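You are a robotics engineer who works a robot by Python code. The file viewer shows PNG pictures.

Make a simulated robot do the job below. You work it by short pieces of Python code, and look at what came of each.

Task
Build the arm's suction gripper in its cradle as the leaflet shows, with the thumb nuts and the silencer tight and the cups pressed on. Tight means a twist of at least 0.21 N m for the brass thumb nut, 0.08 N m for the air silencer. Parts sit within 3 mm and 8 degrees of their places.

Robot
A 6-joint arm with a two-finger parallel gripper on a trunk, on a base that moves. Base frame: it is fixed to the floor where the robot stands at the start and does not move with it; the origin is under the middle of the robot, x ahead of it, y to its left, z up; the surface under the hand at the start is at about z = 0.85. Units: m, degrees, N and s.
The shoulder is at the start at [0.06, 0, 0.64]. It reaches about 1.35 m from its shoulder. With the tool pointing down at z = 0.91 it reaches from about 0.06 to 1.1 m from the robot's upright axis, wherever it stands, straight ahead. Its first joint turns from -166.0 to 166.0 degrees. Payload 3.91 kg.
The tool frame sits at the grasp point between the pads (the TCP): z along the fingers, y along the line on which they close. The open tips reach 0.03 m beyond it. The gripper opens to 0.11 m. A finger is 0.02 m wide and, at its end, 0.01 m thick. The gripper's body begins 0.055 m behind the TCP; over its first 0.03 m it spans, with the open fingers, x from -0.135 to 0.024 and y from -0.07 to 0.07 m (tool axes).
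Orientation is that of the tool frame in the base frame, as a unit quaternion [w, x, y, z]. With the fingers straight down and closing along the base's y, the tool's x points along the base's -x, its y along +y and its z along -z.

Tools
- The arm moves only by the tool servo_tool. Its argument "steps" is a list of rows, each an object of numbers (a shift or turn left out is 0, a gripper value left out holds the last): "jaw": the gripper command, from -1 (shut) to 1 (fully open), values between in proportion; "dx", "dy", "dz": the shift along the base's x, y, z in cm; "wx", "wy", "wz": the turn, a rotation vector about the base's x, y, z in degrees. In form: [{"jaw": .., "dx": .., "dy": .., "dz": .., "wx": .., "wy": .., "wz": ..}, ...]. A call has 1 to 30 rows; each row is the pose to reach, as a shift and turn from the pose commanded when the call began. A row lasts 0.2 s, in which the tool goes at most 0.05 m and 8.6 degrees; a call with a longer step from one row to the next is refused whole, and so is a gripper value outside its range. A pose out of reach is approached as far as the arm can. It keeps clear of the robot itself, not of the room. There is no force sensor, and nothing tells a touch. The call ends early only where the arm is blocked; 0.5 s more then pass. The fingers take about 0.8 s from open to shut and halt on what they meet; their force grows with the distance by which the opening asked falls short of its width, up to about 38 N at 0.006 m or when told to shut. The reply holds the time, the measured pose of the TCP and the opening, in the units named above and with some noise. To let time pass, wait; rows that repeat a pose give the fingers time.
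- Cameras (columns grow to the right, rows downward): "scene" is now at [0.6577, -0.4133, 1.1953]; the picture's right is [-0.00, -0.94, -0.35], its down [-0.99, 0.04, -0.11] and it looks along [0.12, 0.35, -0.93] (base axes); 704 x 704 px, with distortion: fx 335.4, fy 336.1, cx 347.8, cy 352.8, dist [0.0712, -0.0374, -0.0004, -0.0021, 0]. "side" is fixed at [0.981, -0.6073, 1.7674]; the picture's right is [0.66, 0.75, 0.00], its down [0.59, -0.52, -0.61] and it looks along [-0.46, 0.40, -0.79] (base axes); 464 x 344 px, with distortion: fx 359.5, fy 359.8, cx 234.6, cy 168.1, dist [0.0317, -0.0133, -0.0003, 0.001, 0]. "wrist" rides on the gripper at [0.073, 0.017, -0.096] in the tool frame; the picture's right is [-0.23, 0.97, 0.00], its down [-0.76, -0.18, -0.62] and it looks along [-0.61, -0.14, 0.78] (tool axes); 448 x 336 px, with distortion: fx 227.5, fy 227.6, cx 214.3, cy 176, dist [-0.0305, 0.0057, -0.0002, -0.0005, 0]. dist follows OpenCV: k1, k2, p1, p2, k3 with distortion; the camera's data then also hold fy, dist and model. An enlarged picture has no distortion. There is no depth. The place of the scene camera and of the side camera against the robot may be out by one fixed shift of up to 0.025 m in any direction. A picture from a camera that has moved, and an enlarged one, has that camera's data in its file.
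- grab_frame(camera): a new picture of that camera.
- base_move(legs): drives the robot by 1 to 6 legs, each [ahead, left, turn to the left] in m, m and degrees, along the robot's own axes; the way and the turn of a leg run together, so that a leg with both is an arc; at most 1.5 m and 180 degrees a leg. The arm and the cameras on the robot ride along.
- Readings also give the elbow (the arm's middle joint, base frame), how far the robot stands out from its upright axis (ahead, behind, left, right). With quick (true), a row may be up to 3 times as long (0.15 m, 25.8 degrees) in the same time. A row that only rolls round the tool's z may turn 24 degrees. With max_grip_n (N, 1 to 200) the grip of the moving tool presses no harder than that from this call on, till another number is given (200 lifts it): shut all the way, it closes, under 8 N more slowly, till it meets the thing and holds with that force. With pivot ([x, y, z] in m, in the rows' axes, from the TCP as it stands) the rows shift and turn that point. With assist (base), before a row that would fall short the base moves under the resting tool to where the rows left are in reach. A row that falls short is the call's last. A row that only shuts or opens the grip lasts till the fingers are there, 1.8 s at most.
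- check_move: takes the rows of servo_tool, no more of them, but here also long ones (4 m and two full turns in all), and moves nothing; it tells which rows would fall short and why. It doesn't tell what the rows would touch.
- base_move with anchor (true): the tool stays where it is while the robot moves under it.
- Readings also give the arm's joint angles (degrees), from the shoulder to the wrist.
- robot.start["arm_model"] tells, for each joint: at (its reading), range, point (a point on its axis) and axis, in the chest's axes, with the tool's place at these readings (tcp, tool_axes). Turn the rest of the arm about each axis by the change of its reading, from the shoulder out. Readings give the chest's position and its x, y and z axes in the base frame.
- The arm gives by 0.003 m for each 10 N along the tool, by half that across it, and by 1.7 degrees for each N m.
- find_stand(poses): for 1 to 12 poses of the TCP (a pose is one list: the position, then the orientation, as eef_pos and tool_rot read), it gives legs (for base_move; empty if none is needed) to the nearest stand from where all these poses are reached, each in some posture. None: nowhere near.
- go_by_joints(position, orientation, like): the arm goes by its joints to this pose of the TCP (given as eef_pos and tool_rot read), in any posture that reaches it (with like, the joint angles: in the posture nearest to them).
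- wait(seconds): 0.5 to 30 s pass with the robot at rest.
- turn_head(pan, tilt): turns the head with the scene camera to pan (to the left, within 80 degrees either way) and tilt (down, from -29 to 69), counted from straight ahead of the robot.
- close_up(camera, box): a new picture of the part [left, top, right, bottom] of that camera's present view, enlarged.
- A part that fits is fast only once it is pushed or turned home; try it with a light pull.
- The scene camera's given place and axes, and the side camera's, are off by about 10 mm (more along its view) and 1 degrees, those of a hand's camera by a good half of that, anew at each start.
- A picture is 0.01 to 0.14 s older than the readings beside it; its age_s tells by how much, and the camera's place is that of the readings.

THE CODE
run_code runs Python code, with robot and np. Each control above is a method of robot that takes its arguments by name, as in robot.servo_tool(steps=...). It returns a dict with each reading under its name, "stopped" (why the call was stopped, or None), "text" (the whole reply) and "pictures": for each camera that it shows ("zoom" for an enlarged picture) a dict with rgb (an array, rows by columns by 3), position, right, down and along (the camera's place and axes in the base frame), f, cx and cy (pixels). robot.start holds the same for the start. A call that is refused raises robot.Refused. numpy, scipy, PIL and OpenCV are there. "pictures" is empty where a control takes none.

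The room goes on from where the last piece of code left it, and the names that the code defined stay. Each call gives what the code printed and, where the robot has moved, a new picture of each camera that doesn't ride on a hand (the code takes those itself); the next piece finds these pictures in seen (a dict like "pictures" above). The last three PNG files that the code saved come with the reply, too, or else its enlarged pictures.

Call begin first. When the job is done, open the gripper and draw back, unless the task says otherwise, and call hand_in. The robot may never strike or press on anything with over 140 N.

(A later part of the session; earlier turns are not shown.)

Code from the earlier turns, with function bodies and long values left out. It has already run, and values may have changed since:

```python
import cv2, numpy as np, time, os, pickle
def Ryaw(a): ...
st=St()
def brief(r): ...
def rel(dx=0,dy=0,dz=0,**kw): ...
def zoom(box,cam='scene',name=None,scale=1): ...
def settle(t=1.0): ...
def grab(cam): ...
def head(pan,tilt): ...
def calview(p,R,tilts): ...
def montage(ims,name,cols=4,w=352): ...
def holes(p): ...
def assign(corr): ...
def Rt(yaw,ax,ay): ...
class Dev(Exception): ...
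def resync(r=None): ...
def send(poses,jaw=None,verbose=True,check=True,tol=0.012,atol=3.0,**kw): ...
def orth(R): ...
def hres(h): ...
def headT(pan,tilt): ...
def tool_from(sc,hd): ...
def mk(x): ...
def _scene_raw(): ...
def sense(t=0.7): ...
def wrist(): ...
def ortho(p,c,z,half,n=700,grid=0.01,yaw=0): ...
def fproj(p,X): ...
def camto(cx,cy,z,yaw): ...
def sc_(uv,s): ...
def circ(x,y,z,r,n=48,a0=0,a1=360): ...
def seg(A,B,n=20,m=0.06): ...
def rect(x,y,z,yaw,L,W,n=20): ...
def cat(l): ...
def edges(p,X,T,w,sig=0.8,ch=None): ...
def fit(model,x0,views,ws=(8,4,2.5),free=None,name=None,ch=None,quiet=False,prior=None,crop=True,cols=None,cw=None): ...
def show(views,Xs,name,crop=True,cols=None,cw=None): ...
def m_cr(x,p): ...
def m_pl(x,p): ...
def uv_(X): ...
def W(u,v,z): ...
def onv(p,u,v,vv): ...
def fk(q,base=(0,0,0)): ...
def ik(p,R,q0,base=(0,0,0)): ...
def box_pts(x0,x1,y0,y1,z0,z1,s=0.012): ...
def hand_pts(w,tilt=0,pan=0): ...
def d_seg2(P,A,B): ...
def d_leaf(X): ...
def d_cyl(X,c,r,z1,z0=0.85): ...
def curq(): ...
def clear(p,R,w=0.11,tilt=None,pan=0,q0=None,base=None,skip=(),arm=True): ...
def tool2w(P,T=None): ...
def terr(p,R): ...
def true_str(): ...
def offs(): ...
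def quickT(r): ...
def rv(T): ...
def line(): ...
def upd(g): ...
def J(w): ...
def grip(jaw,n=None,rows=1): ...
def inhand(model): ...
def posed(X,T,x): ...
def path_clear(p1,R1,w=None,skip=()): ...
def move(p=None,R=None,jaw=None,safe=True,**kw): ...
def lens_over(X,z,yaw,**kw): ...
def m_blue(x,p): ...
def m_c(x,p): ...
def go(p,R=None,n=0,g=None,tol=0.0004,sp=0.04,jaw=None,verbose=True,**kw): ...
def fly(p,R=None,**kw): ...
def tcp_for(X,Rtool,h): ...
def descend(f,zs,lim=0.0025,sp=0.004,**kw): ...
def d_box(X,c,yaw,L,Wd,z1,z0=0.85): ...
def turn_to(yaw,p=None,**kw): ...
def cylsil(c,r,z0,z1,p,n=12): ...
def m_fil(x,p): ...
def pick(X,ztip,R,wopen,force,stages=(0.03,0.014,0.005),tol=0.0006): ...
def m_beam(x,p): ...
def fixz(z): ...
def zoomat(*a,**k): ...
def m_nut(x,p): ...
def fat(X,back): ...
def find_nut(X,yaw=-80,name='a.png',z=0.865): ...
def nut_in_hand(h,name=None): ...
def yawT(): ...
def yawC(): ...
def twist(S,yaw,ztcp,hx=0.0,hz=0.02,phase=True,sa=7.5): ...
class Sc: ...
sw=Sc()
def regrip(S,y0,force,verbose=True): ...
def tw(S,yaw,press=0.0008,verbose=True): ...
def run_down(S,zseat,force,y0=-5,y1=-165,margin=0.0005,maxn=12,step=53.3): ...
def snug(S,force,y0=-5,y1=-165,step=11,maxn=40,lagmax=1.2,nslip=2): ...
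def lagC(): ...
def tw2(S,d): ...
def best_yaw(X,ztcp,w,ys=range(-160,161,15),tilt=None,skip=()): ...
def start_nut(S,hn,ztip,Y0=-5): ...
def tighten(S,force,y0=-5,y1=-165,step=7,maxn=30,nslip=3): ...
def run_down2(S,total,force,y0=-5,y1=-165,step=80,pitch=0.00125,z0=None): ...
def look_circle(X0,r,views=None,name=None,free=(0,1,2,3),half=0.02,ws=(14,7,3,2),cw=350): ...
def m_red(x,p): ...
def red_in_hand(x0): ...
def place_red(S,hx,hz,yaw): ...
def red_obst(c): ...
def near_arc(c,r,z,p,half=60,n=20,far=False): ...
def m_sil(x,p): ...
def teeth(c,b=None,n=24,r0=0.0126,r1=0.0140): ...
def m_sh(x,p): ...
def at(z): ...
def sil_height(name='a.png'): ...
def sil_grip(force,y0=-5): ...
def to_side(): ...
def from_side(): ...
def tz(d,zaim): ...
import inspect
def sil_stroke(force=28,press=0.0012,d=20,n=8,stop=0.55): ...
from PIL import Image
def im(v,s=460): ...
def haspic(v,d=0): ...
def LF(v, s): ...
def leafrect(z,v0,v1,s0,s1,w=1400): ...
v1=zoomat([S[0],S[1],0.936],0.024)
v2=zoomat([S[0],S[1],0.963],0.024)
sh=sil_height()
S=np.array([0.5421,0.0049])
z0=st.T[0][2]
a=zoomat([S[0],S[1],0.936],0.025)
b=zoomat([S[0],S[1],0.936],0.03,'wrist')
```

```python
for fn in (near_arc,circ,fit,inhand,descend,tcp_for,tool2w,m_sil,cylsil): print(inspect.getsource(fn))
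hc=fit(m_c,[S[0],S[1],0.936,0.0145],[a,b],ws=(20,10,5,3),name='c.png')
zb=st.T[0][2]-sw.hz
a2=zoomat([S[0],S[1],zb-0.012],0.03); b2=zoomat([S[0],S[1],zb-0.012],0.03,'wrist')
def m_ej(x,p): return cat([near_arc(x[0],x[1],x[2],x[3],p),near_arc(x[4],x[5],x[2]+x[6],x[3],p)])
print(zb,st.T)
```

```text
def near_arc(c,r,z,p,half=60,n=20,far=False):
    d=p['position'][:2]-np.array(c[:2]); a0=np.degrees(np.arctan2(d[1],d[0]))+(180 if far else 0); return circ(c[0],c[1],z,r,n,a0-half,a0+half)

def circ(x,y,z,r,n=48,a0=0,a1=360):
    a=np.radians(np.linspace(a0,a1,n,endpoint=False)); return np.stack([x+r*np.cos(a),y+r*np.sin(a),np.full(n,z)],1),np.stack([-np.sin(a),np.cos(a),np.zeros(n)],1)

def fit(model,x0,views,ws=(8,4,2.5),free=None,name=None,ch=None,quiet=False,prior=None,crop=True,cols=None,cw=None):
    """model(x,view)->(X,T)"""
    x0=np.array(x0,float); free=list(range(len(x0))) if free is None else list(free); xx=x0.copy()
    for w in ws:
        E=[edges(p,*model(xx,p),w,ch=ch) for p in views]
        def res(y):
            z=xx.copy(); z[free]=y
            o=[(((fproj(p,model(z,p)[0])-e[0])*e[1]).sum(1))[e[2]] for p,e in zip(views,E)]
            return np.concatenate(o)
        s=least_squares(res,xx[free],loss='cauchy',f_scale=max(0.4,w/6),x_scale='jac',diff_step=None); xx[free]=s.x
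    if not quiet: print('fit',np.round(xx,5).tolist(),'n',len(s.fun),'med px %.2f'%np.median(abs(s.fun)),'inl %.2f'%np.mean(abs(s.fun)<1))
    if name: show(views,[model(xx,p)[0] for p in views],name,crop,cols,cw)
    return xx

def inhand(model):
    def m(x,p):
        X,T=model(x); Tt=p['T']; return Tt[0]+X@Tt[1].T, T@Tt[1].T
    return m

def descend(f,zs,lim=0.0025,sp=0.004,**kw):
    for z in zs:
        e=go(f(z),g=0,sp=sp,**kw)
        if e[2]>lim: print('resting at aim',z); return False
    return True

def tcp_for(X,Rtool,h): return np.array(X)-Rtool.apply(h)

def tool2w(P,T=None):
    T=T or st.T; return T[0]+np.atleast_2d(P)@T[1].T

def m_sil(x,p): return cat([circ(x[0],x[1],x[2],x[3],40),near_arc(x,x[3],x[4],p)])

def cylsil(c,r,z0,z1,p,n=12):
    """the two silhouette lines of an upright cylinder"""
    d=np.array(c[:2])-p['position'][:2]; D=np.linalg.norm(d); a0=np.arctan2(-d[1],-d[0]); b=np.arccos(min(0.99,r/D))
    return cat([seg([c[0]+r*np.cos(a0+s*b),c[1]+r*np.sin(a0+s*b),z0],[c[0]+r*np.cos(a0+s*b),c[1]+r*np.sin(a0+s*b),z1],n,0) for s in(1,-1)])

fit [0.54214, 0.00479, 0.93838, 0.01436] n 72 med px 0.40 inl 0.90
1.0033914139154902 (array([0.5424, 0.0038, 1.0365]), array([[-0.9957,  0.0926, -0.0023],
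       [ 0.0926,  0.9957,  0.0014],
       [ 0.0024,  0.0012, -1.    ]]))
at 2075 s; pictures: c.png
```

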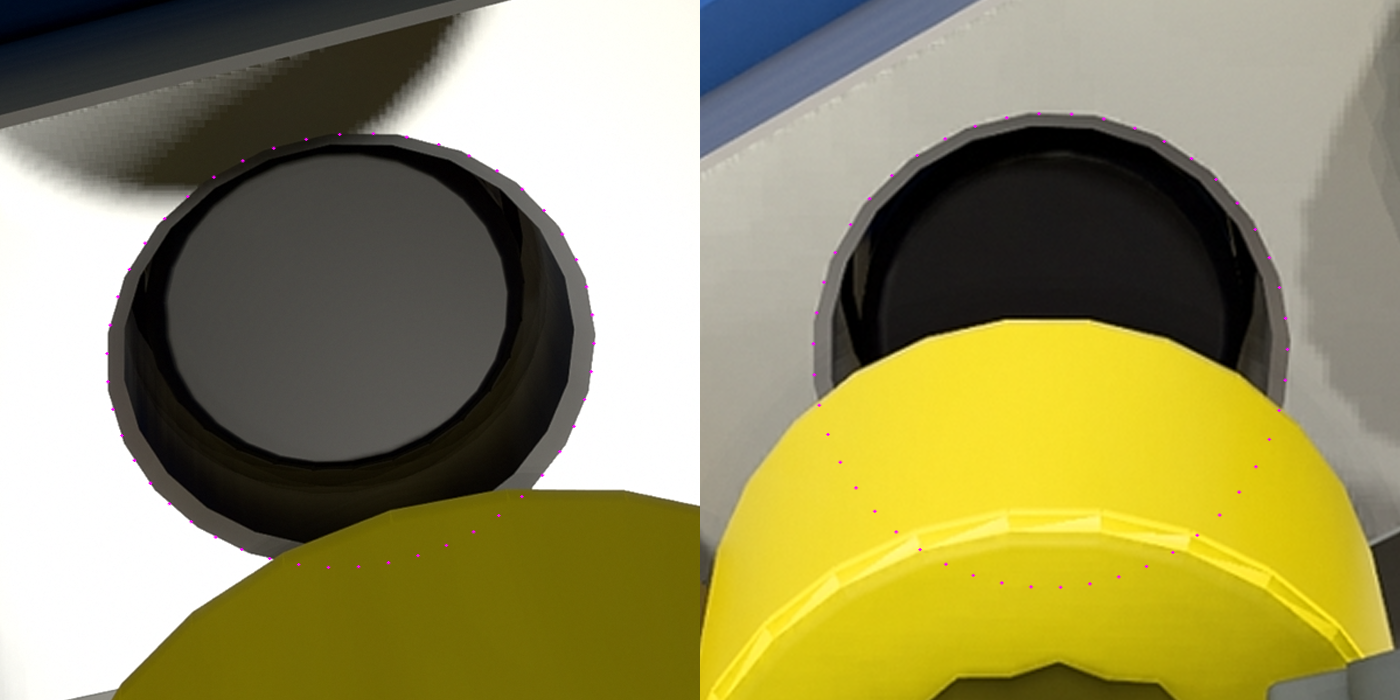

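```python
def m_ej(x,p): return near_arc(x,x[3],x[2],p,half=55,n=30)
ej=fit(m_ej,[0.5421,0.0039,zb-0.0235,0.017],[a2,b2],ws=(25,12,5,3),free=[0,1,2],name='c.png')
hE=st.T[1].T@(ej[:3]-st.T[0]); print(hE*1000)
R=Ryaw(-5); P0=np.array([hc[0],hc[1],0.9385])
fE=lambda z: tcp_for(P0+[0,0,z],R,hE)
go(fE(0.02),R,verbose=False,sp=0.01); go(fE(0.011),R,n=2,tol=0.0004,sp=0.004)
for z in (0.009,0.008,0.007,0.006,0.005,0.004,0.003,0.002,0.001,0,-0.001):
    e=go(fE(z),R,g=0,sp=0.002,verbose=False); print('aim %.1f true %.2f  e'%(z*1000,(z+e[2])*1000),np.round(e*1000,2))
    if e[2]>0.0045: break
```

```text
fit [0.54201, 0.00388, 0.98005, 0.017] n 60 med px 0.34 inl 0.93
[ 0.2171 -0.0002 56.497 ]
true p [0.54241, 0.00456, 1.00589] yaw -4.81 zax [0.0052, 0.0006] w 0.0206 | true-aim mm [ 0.05 -0.21 -0.11] [ 0.03 -0.3   0.19]
aim 9.0 true 9.37  e [ 0.39 -0.09  0.37]
aim 8.0 true 8.17  e [0.39 0.01 0.17]
aim 7.0 true 6.96  e [ 0.29 -0.89 -0.04]
aim 6.0 true 5.67  e [ 0.29 -0.79 -0.33]
aim 5.0 true 4.37  e [ 0.29 -0.69 -0.63]
aim 4.0 true 4.05  e [-0.51 -0.39  0.05]
aim 3.0 true 3.80  e [-0.4  -0.76  0.8 ]
aim 2.0 true 1.32  e [ 0.49 -0.59 -0.68]
aim 1.0 true 1.30  e [ 0.39 -0.8   0.3 ]
aim 0.0 true 0.65  e [ 0.29 -0.59  0.65]
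aim -1.0 true 0.59  e [ 0.29 -0.48  1.59]
at 2091 s; pictures: scene, side, c.png
```

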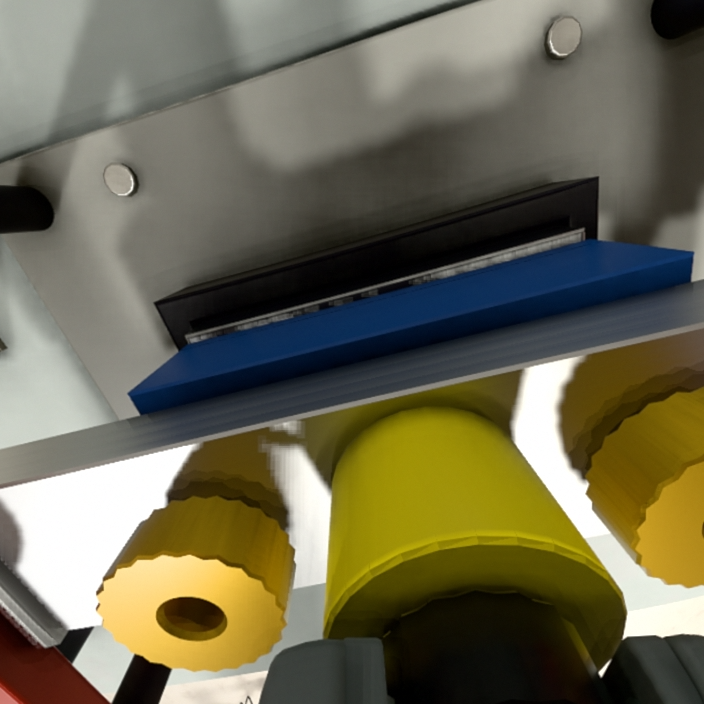

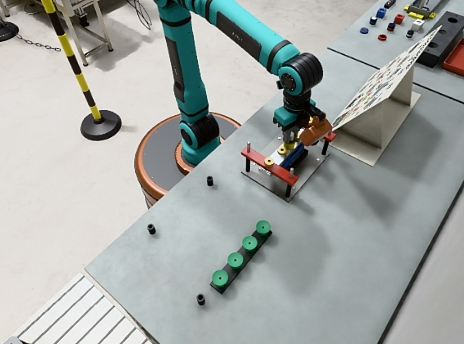

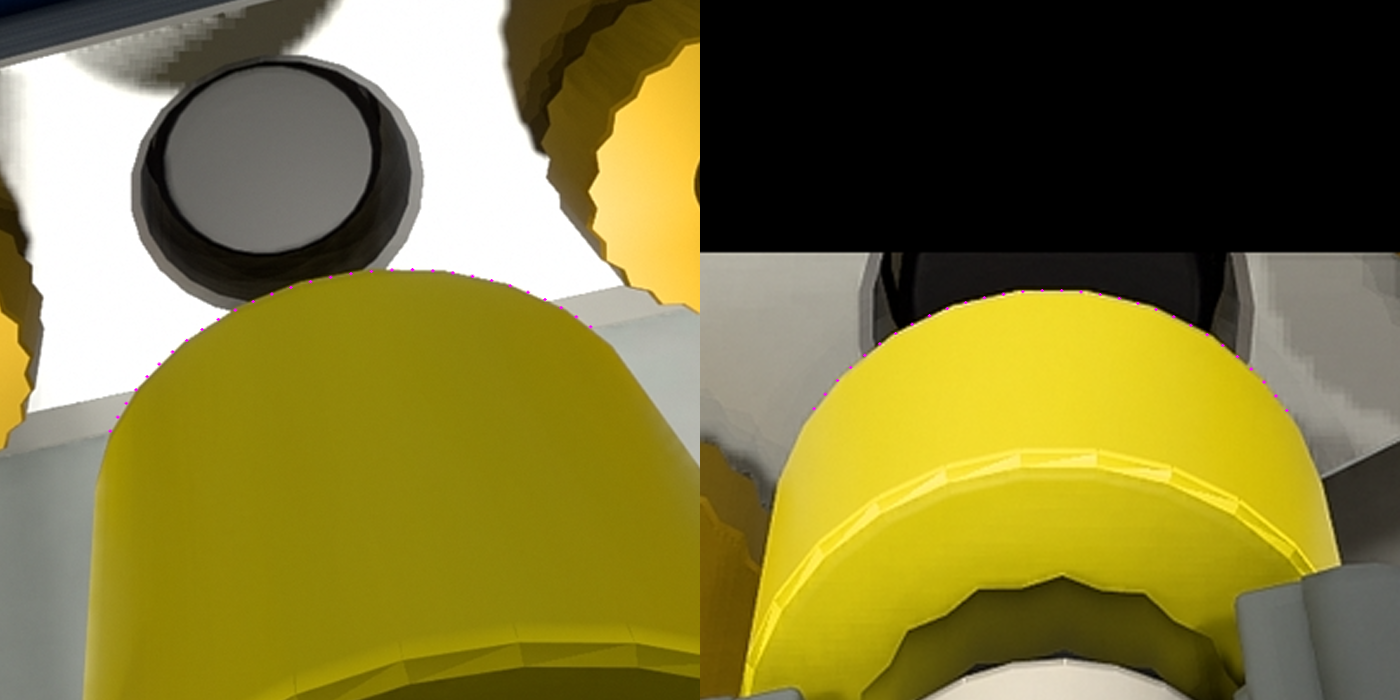

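```python
for z in (-0.002,-0.003,0,0.001,0.002,0.003,0.004,0.002,0,-0.001):
    e=go(fE(z),R,g=0,sp=0.002,verbose=False); print('aim %.1f true %.2f  e'%(z*1000,(z+e[2])*1000),np.round(e*1000,2))
```

```text
aim -2.0 true 0.64  e [ 0.19 -0.48  2.64]
aim -3.0 true 0.60  e [-0.01 -0.49  3.6 ]
aim 0.0 true 0.61  e [0.09 0.42 0.61]
aim 1.0 true 1.35  e [0.19 0.41 0.35]
aim 2.0 true 1.77  e [ 0.09 -0.19 -0.23]
aim 3.0 true 2.46  e [ 0.09 -0.09 -0.54]
aim 4.0 true 3.26  e [ 0.09  0.01 -0.74]
aim 2.0 true 1.97  e [ 0.09  0.11 -0.03]
aim 0.0 true 0.59  e [-0.01 -0.48  0.59]
aim -1.0 true 0.62  e [-0.31 -0.41  1.62]
at 2102 s; pictures: scene, side
```

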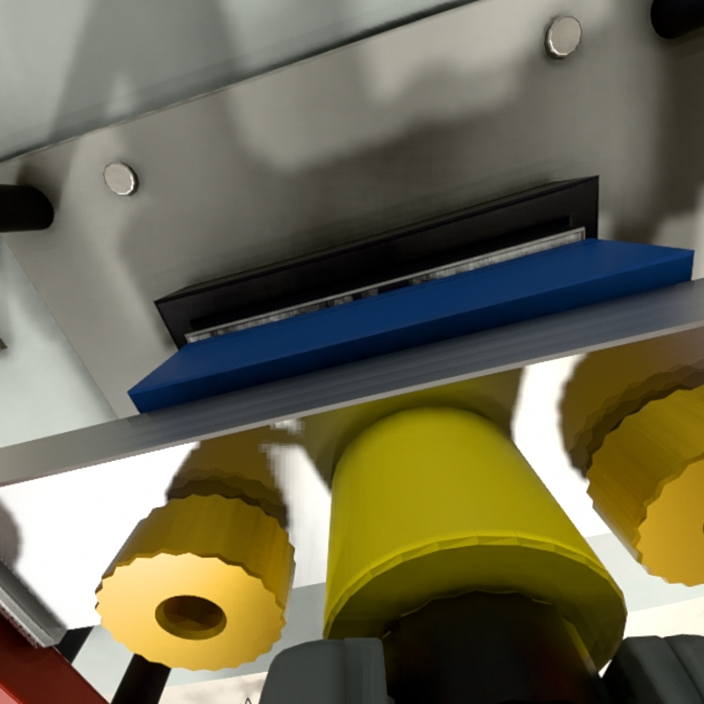

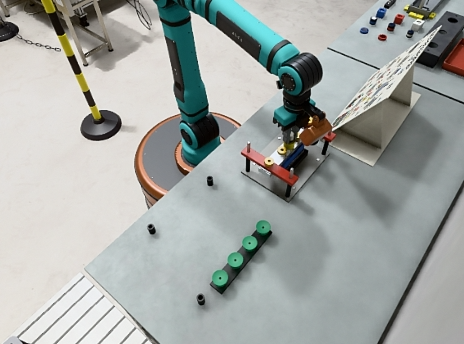

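```python
import linecache
ks=[k for k in linecache.cache if k.startswith('code')]
ks.sort(key=lambda k:int(k[4:]))
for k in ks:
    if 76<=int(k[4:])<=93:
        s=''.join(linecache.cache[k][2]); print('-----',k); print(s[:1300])
```

```text
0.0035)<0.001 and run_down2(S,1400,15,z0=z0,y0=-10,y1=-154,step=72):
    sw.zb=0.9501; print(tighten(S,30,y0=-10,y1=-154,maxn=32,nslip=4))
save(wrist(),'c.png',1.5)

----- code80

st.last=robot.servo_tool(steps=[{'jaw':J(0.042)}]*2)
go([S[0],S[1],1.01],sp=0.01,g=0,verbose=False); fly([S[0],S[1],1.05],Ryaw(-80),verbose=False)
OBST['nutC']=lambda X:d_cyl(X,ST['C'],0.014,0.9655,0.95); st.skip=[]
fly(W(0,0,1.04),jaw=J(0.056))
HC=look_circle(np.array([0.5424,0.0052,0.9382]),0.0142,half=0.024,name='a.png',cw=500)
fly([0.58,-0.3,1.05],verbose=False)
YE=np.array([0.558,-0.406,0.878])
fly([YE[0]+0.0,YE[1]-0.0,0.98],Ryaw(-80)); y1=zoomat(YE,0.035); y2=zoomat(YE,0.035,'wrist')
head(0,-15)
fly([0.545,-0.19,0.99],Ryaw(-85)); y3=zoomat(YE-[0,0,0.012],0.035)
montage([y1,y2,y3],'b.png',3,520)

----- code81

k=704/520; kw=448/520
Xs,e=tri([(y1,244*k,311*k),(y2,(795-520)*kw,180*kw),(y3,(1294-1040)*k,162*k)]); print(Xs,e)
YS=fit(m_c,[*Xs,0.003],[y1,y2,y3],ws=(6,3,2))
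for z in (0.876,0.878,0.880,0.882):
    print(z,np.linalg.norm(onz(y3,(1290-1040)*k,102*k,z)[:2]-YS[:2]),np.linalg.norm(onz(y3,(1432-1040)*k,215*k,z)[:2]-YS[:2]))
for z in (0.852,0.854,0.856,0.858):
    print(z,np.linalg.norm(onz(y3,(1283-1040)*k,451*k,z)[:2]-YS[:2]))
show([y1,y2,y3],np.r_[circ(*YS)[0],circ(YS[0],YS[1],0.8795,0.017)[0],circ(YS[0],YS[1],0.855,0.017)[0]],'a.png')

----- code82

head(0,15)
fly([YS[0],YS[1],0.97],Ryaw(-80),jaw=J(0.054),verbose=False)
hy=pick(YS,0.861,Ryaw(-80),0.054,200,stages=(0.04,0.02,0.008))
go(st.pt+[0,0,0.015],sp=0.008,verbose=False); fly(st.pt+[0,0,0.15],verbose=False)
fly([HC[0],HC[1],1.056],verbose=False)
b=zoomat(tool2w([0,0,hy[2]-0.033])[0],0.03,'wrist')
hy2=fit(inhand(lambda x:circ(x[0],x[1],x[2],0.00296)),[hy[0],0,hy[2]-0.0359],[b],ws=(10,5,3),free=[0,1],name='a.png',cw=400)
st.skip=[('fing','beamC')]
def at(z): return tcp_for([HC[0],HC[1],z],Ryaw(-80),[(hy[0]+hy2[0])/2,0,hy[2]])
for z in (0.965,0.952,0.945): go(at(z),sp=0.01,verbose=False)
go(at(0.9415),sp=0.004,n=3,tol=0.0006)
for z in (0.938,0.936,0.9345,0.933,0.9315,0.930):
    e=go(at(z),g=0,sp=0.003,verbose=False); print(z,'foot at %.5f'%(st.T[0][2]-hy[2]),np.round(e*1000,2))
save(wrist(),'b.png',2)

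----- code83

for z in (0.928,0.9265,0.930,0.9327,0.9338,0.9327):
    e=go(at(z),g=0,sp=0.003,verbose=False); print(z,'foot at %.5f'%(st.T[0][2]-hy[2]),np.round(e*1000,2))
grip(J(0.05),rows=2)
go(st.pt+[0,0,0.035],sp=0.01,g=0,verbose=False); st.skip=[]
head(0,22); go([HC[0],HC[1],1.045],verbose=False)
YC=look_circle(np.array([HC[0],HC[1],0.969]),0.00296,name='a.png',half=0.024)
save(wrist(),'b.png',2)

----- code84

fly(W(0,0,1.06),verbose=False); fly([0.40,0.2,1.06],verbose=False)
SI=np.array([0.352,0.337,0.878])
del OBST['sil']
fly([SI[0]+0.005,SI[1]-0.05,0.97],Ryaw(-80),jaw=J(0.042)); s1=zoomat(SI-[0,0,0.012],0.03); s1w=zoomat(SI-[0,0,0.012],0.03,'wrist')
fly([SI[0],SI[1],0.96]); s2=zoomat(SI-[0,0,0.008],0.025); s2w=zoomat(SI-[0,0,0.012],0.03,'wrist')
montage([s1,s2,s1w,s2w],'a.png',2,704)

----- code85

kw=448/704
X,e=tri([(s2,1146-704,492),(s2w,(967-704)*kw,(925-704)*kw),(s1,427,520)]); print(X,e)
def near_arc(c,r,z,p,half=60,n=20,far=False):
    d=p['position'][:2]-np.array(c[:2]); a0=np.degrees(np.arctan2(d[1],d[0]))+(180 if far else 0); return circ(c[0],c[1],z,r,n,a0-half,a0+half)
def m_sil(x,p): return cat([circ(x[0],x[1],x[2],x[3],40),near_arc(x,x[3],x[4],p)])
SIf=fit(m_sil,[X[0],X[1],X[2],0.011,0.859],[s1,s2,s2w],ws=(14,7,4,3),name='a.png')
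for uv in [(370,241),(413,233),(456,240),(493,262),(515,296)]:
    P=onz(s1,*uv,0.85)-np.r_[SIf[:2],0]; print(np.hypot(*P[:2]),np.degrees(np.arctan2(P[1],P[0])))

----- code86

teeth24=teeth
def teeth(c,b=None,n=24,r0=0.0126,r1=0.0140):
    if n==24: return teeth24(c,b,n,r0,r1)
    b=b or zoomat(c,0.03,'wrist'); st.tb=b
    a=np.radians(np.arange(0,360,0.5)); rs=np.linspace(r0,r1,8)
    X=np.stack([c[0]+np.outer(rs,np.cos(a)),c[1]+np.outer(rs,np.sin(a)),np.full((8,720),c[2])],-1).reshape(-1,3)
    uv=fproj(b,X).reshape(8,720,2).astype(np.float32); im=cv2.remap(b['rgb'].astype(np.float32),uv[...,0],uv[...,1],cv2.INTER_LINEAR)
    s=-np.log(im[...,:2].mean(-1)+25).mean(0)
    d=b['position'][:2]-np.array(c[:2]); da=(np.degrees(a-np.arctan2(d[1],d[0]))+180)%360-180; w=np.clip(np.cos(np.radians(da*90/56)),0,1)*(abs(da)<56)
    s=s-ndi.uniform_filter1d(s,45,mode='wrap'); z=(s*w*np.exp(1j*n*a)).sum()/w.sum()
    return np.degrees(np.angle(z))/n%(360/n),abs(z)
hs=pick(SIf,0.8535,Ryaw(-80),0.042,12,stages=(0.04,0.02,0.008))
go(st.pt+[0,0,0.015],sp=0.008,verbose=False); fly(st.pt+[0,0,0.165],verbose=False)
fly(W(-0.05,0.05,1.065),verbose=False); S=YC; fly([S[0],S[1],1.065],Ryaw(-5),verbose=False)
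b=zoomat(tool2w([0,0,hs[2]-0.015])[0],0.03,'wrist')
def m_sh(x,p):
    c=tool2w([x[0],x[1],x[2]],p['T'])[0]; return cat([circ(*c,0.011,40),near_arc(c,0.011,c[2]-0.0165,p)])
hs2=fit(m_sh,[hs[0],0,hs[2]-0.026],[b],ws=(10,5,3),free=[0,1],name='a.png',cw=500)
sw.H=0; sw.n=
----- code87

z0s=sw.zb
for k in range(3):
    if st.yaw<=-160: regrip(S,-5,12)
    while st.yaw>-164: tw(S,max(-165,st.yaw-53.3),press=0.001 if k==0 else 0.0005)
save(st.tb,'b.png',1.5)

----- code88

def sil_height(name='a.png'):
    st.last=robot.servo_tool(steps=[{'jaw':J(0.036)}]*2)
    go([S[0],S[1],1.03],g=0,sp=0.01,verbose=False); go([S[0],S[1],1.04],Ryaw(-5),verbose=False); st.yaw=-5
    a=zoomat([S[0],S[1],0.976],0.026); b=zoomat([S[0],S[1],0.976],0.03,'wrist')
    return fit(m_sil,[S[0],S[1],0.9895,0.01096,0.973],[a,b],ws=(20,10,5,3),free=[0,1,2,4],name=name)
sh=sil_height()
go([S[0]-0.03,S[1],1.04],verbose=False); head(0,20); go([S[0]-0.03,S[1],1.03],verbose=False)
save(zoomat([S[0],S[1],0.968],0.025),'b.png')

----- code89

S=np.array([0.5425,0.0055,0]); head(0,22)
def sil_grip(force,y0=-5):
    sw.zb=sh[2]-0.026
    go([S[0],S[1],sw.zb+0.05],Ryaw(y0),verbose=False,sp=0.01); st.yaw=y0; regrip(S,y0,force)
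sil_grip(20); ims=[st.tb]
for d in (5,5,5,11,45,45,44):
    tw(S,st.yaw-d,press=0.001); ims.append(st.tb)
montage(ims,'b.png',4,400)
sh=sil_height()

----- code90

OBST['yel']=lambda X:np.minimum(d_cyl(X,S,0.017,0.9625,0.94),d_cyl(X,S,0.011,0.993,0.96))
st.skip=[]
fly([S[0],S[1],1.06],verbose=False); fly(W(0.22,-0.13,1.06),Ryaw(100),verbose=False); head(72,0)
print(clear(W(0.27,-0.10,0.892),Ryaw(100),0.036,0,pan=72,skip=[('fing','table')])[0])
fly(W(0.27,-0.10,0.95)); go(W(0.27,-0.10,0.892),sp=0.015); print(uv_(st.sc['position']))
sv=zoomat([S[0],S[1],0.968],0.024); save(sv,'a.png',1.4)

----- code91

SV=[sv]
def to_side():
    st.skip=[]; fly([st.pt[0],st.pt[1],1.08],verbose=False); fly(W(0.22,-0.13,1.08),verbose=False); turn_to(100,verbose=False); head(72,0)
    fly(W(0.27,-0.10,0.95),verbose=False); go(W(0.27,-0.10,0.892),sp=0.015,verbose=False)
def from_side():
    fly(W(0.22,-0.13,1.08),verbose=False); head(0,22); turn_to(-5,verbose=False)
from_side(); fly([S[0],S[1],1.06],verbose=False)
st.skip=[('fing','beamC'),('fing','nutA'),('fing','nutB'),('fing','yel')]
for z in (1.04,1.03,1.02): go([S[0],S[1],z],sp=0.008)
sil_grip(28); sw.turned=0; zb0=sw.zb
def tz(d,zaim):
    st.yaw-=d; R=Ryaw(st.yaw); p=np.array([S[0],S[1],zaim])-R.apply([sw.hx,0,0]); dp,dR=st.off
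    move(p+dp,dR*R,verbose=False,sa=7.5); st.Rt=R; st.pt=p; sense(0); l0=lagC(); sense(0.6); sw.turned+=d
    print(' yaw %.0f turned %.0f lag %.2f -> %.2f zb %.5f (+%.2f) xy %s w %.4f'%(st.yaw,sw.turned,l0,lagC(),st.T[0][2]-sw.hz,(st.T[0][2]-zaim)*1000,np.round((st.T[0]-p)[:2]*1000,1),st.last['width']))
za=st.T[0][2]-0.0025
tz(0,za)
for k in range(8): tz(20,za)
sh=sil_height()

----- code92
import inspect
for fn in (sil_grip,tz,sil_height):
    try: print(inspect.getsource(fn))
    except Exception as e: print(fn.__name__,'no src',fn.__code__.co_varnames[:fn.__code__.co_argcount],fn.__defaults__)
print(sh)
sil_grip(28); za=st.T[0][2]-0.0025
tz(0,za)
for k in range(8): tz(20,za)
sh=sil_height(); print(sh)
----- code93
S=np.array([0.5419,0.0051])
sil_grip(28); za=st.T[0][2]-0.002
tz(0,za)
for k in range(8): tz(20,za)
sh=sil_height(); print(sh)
at 2102 s; pictures: none, as the robot has not moved
```

```python
S=np.array([0.5421,0.0048]); zseat=st.T[0][2]; print(zseat)
def ring(b,c,r0,r1,n=8):
    a=np.radians(np.arange(0,360,0.25)); rs=np.linspace(r0,r1,n)
    X=np.stack([c[0]+np.outer(rs,np.cos(a)),c[1]+np.outer(rs,np.sin(a)),np.full((n,len(a)),c[2])],-1).reshape(-1,3)
    uv=fproj(b,X).reshape(n,len(a),2).astype(np.float32); im=cv2.remap(b['rgb'].astype(np.float32),uv[...,0],uv[...,1],cv2.INTER_LINEAR)
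    d=b['position'][:2]-np.array(c[:2]); k=int(round(np.degrees(np.arctan2(d[1],d[0]))*4))
    return np.roll(im,-k+240,1)[:,:480]
def snap():
    c=tool2w([sw.hx,0,0])[0]; c[2]=0.9623
    b=zoomat([c[0],c[1],0.967],0.026,'wrist'); return b,ring(b,c,0.009,0.019,60)
SN=[snap()]; LG=[]
def tzq(d,zaim):
    st.yaw-=d; R=Ryaw(st.yaw); p=np.array([S[0],S[1],zaim])-R.apply([sw.hx,0,0]); dp,dR=st.off
    move(p+dp,dR*R,verbose=False,sa=7.5); st.Rt=R; st.pt=p; sense(0); l0=lagC(); sense(0.5); sw.turned+=d
    LG.append((st.yaw,(st.T[0][2]-zaim)/0.0003,l0,lagC(),(st.T[0][2]-zseat)*1000)); return LG[-1]
for press,n in ((0.003,6),(0.006,8)):
    tzq(0,zseat-press); L=np.array([tzq(5,zseat-press) for k in range(n)]); SN.append(snap())
    print('F %.1f lag0 %.2f lag1 %.2f dz %.2f'%tuple(L[:,1:].mean(0)),np.round(L[:,2],2),np.round(L[:,3],2),np.round(L[:,4],2))
tzq(0,zseat-0.001)
def shownap(SN,name='b.png'):
    Image.fromarray(np.vstack([cv2.resize(s[1],(1400,180)) for s in SN]).astype(np.uint8)).save(name)
shownap(SN)
```

```text
0.9956166672199431
F 9.8 lag0 0.36 lag1 0.28 dz -0.05 [0.19 0.29 0.39 0.53 0.39 0.37] [0.13 0.24 0.35 0.4  0.24 0.31] [-0.04 -0.06 -0.05 -0.05 -0.05 -0.07]
F 19.5 lag0 0.51 lag1 0.42 dz -0.16 [0.55 0.65 0.49 0.68 0.36 0.52 0.35 0.53] [0.46 0.54 0.4  0.62 0.28 0.43 0.22 0.41] [-0.18 -0.14 -0.15 -0.2  -0.2  -0.16 -0.13 -0.11]
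at 2121 s; pictures: scene, side, b.png
```

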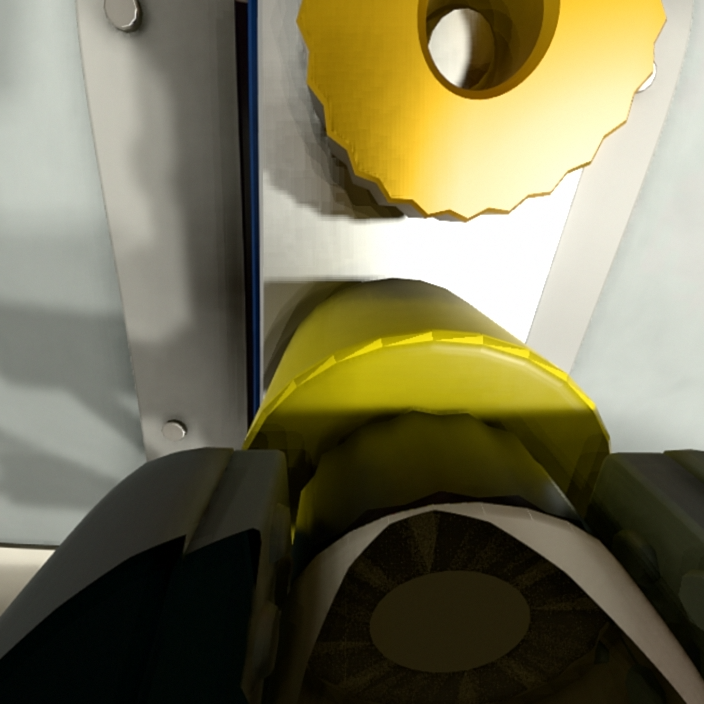

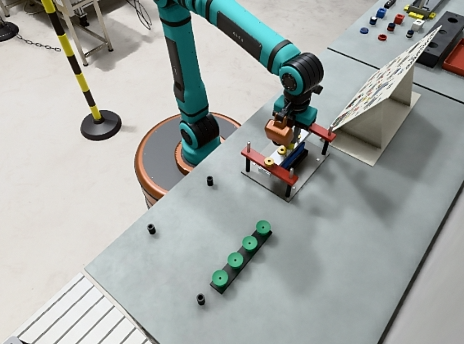

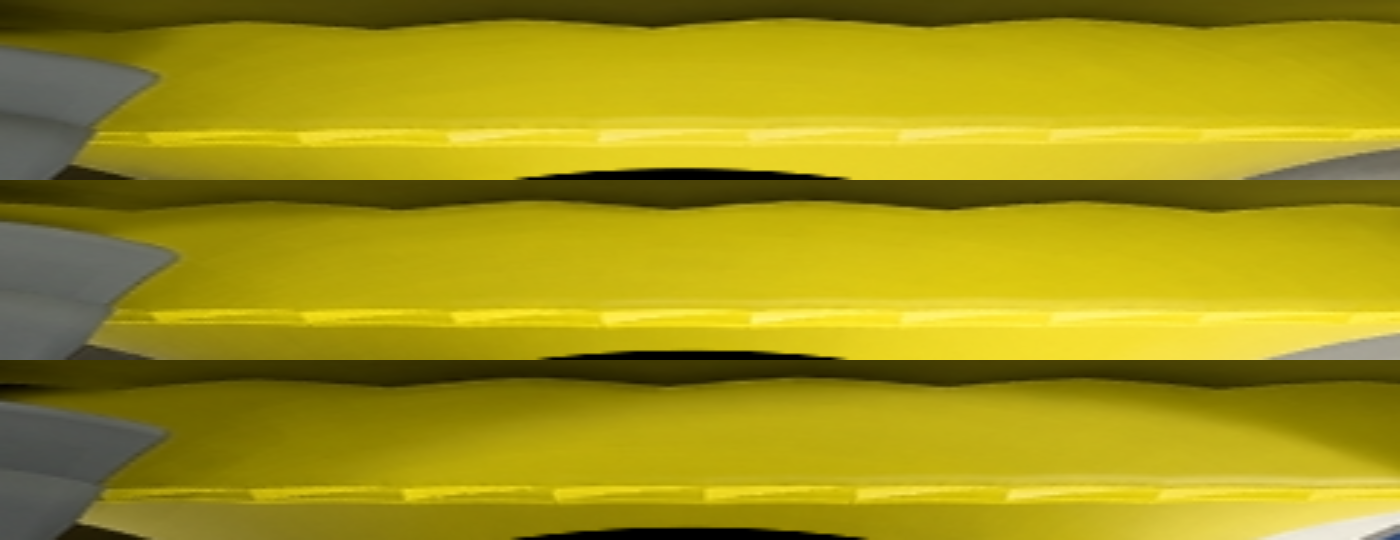

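```python
SN=[snap()]
tzq(0,zseat-0.0042); L=[]
for k in range(12):
    L.append(tzq(3.5,zseat-0.0042))
    if k in(0,1,2,5,11): SN.append(snap())
L=np.array(L); print('F %.1f lag0 %.2f lag1 %.2f dz %.2f'%tuple(L[:,1:].mean(0)),np.round(L[:,2],2))
tzq(0,zseat+0.0012)
L0=np.array([tzq(3.5,zseat+0.0012) for k in range(12)]); print('F %.1f lag0 %.2f lag1 %.2f dz %.2f'%tuple(L0[:,1:].mean(0)),np.round(L0[:,2],2),np.round(L0[:,4],2))
print('torque at 14 N: %.3f'%((L[:,2].mean()-L0[:,2].mean())/1.7))
tzq(0,zseat-0.001); SN.append(snap())
shownap(SN)
```

```text
F 13.6 lag0 0.44 lag1 0.34 dz -0.13 [0.2  0.26 0.4  0.61 0.32 0.57 0.24 0.65 0.41 0.66 0.37 0.61]
F -1.2 lag0 0.33 lag1 0.33 dz 0.83 [0.36 0.35 0.35 0.34 0.35 0.31 0.3  0.3  0.38 0.32 0.29 0.3 ] [0.26 0.97 0.73 1.49 1.22 0.71 1.14 0.87 0.65 0.4  0.89 0.65]
torque at 14 N: 0.066
at 2151 s; pictures: scene, side, b.png
```

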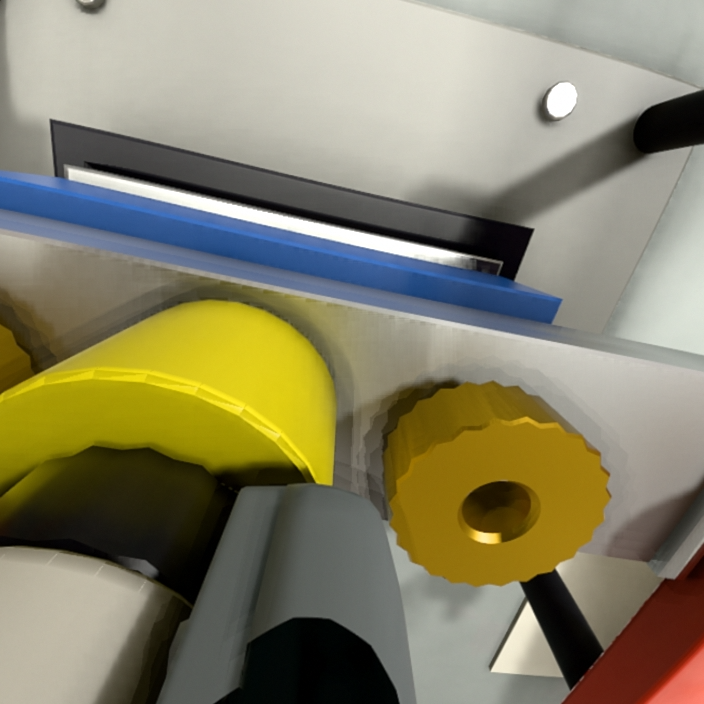

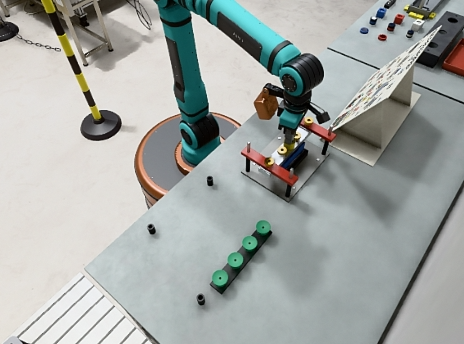

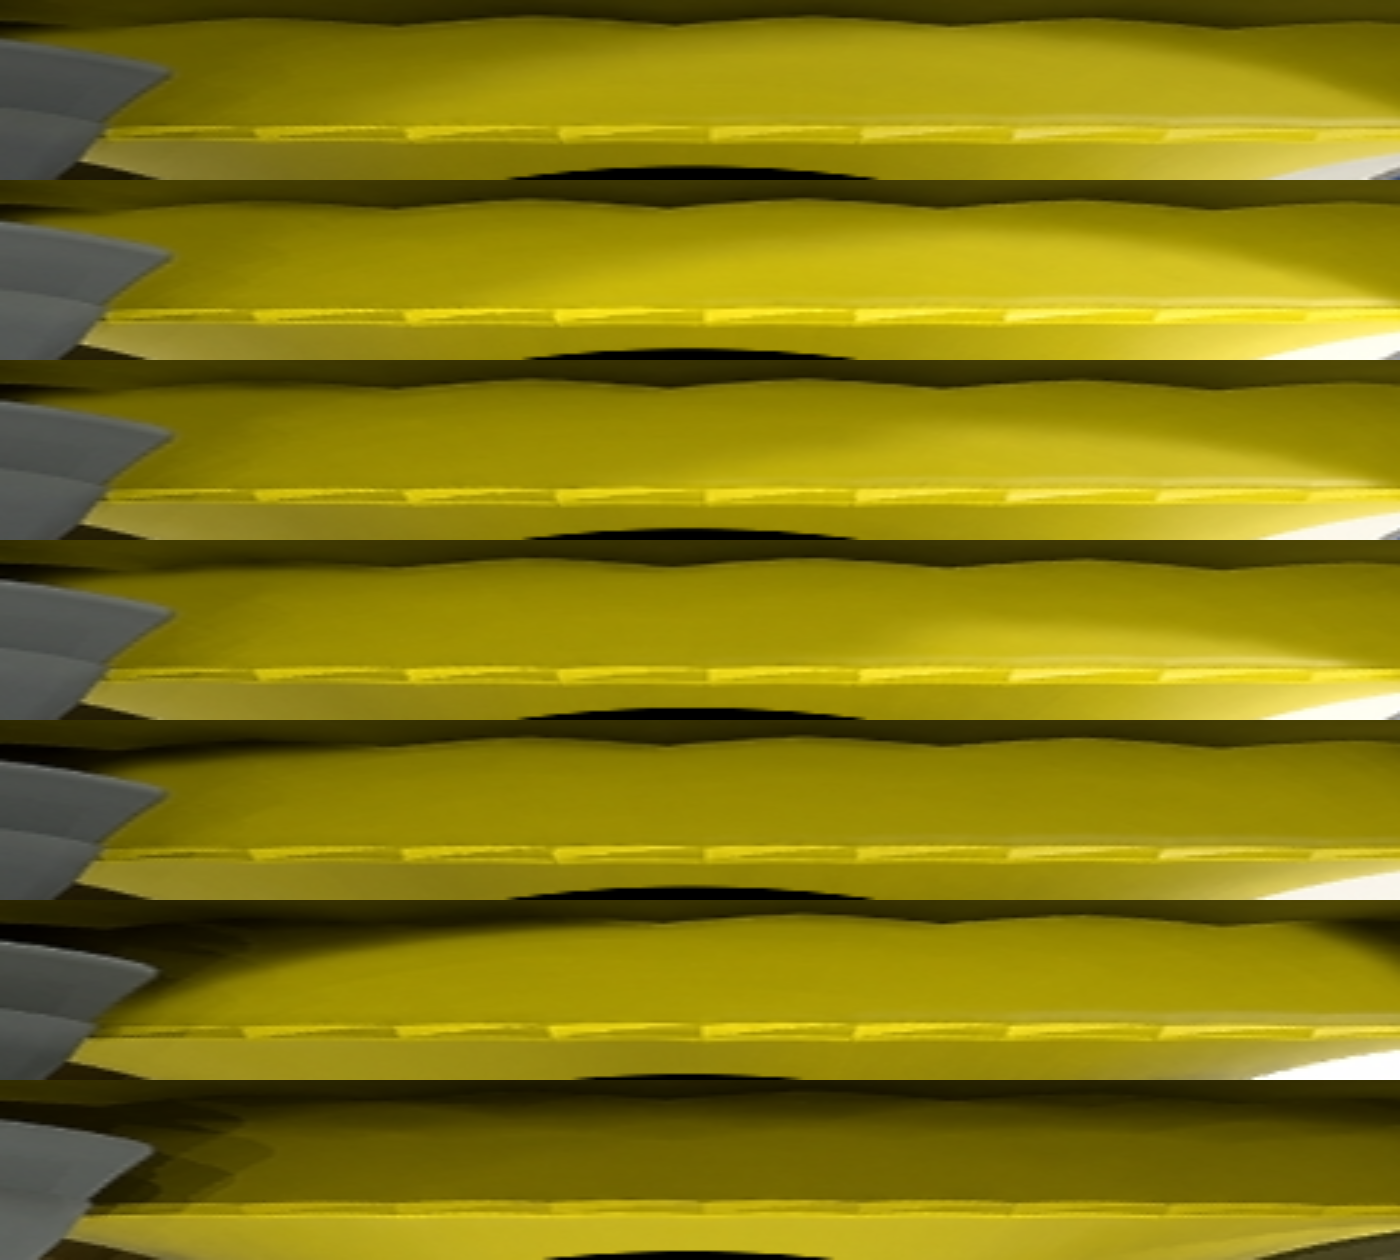

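```python
sh=sil_height(); S=np.array([0.5421,0.0048])
sil_grip(200); zseat=st.T[0][2]
SN=[snap()]
def relax_step(d,press):
    st.yaw-=d; R=Ryaw(st.yaw); p=np.array([S[0],S[1],zseat-press])-R.apply([sw.hx,0,0]); dp,dR=st.off
    move(p+dp,dR*R,verbose=False,sa=7.5); st.Rt=R; st.pt=p; t0=st.last['time']; sense(0); o=[lagC()]
    for t in (0.5,0.5,1,2): sense(t); o.append(lagC())
    print('yaw %.0f F %.1f'%(st.yaw,(st.T[0][2]-p[2])/0.0003),np.round(o,2),'springback %.2f -> %.3f Nm'%(o[0]-o[-1],(o[0]-o[-1])/1.7),'dz %.2f'%((st.T[0][2]-zseat)*1000))
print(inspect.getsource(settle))
tzq(0,zseat-0.003); tzq(0,zseat-0.006)
for k in range(6): relax_step(4,0.006)
SN.append(snap()); tzq(0,zseat-0.001); shownap(SN)
```

```text
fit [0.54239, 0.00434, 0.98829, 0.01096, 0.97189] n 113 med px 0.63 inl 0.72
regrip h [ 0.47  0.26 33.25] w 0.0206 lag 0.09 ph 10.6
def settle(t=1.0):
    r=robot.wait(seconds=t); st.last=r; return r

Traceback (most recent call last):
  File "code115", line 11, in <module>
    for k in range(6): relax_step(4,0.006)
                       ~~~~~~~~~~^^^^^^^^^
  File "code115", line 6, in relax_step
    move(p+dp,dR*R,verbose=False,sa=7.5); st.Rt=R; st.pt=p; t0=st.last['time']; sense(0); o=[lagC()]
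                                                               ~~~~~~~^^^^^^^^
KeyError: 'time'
at 2169 s; pictures: scene, side, a.png
```

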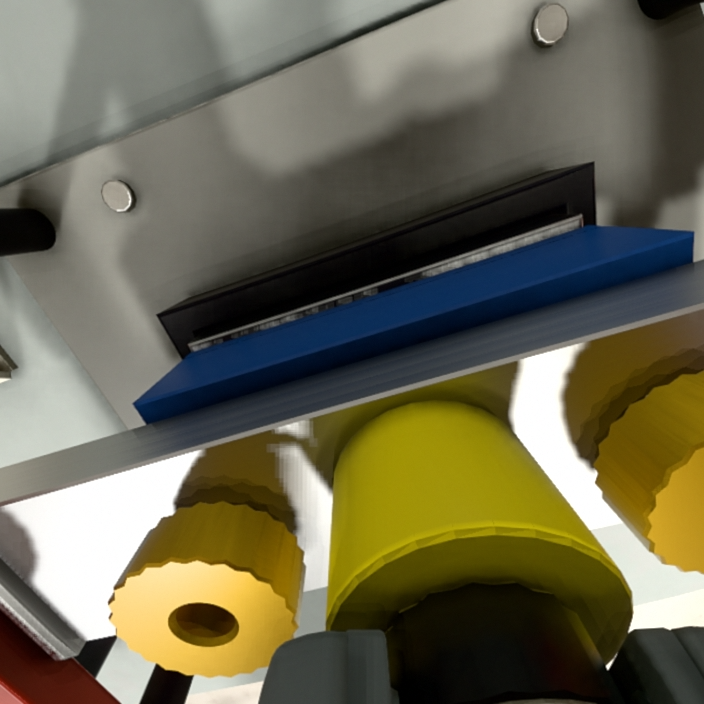

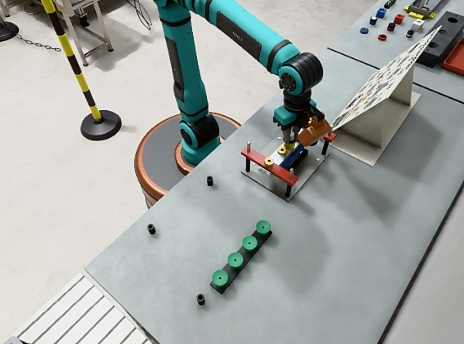

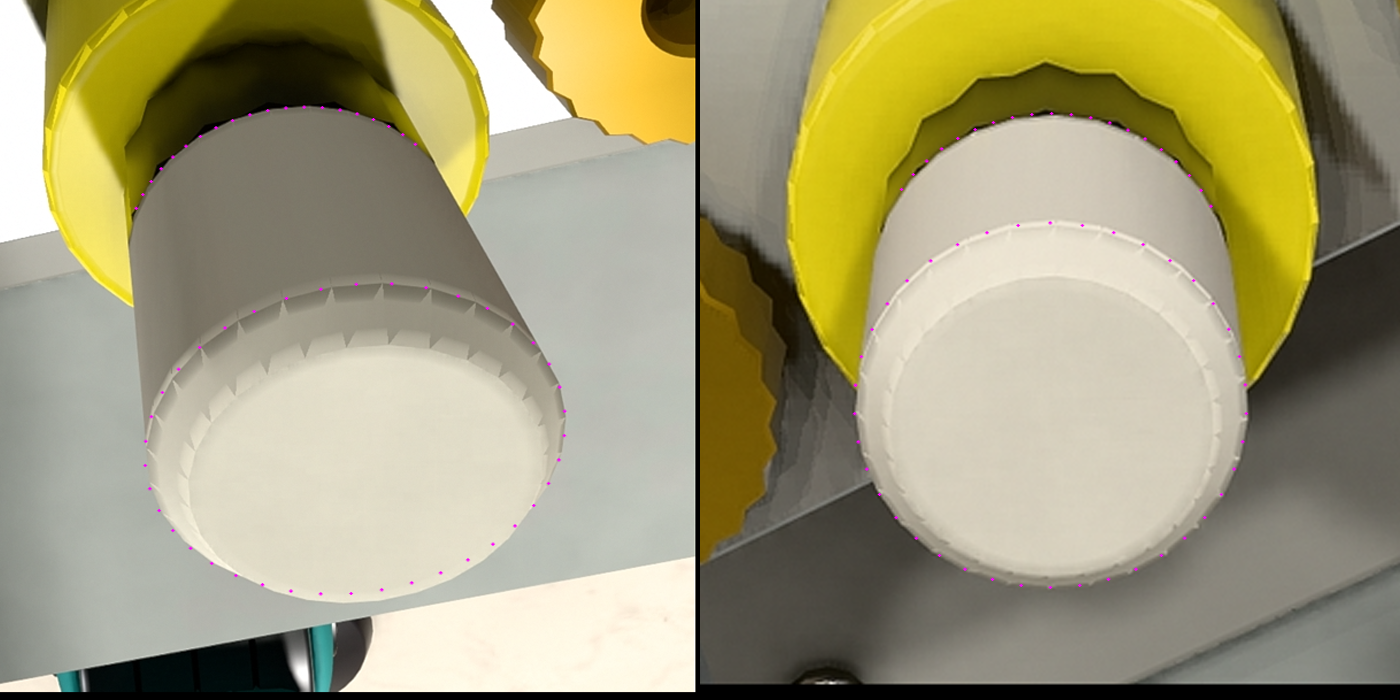

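```python
def relax_step(d,press):
    st.yaw-=d; R=Ryaw(st.yaw); p=np.array([S[0],S[1],zseat-press])-R.apply([sw.hx,0,0]); dp,dR=st.off
    move(p+dp,dR*R,verbose=False,sa=7.5); st.Rt=R; st.pt=p; sense(0); o=[lagC()]
    for t in (0.5,0.5,1,2): sense(t); o.append(lagC())
    print('yaw %.0f F %.1f'%(st.yaw,(st.T[0][2]-p[2])/0.0003),np.round(o,2),'springback %.2f -> %.3f Nm'%(o[0]-o[-1],(o[0]-o[-1])/1.7),'dz %.2f'%((st.T[0][2]-zseat)*1000))
for k in range(6): relax_step(4,0.006)
SN.append(snap()); tzq(0,zseat-0.001); shownap(SN)
```

```text
yaw -13 F 19.8 [0.52 0.42 0.37 0.32 0.29] springback 0.23 -> 0.135 Nm dz -0.05
yaw -17 F 19.8 [0.6  0.46 0.42 0.37 0.32] springback 0.28 -> 0.167 Nm dz -0.07
yaw -21 F 19.4 [0.41 0.28 0.23 0.17 0.12] springback 0.28 -> 0.166 Nm dz -0.17
yaw -25 F 19.6 [0.55 0.42 0.38 0.34 0.29] springback 0.26 -> 0.150 Nm dz -0.11
yaw -29 F 19.4 [0.53 0.39 0.35 0.32 0.29] springback 0.24 -> 0.143 Nm dz -0.17
yaw -33 F 19.4 [0.73 0.64 0.61 0.55 0.51] springback 0.23 -> 0.133 Nm dz -0.17
at 2198 s; pictures: scene, side, b.png
```

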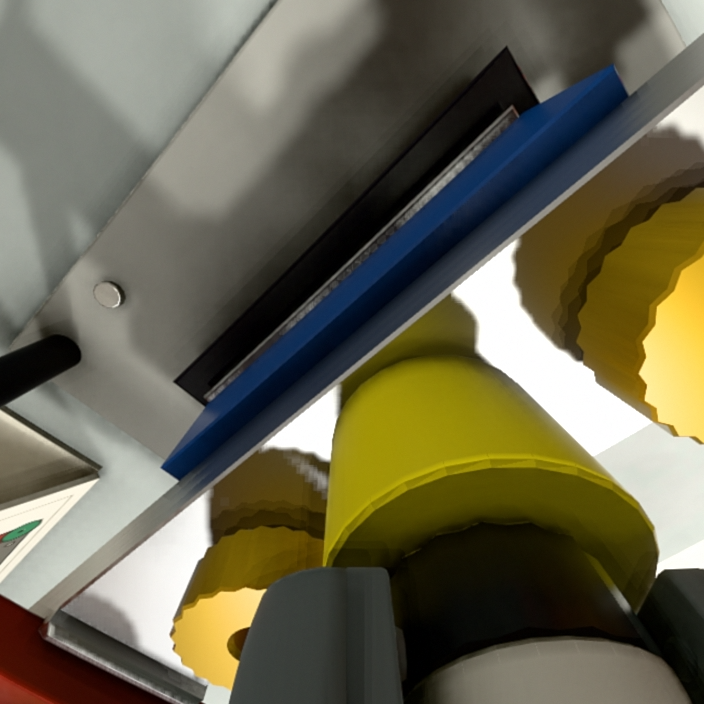

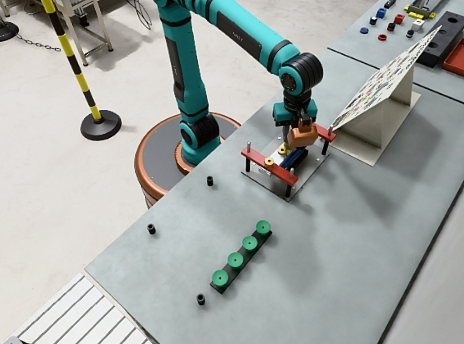

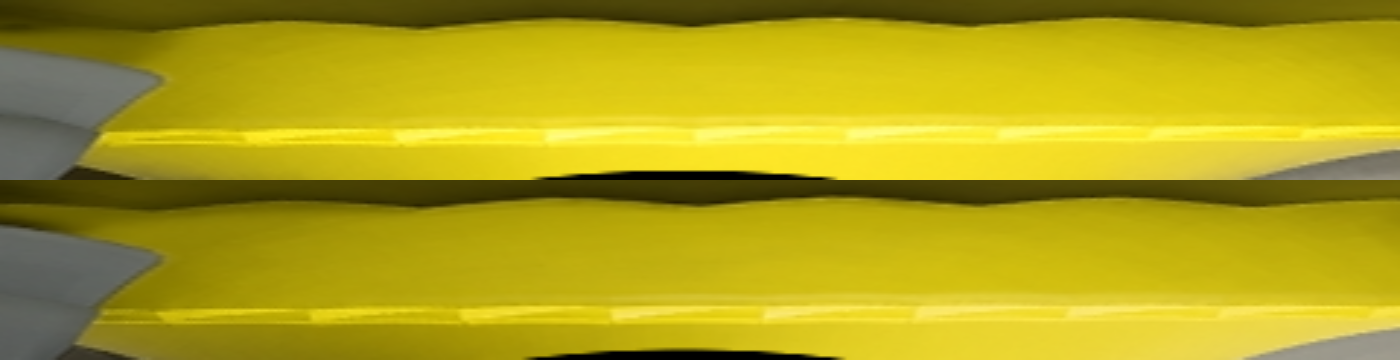

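```python
tzq(0,zseat-0.005); tzq(0,zseat-0.0082)
for k in range(6):
    relax_step(5,0.0082); SN.append(snap())
    if st.T[0][2]-zseat<-0.0015: print('slipping'); break
tzq(0,zseat-0.004); tzq(0,zseat-0.0007); shownap(SN[1:])
```

```text
yaw -38 F 26.4 [0.65 0.5  0.44 0.38 0.32] springback 0.33 -> 0.193 Nm dz -0.27
yaw -43 F 26.1 [0.4  0.3  0.25 0.18 0.12] springback 0.27 -> 0.160 Nm dz -0.37
yaw -48 F 25.8 [0.52 0.45 0.4  0.33 0.25] springback 0.27 -> 0.161 Nm dz -0.46
yaw -53 F 25.7 [0.66 0.55 0.51 0.44 0.37] springback 0.29 -> 0.173 Nm dz -0.50
yaw -58 F 25.8 [0.44 0.32 0.27 0.22 0.18] springback 0.26 -> 0.151 Nm dz -0.46
yaw -63 F 25.7 [0.53 0.43 0.38 0.32 0.28] springback 0.26 -> 0.150 Nm dz -0.48
at 2229 s; pictures: scene, side, b.png
```

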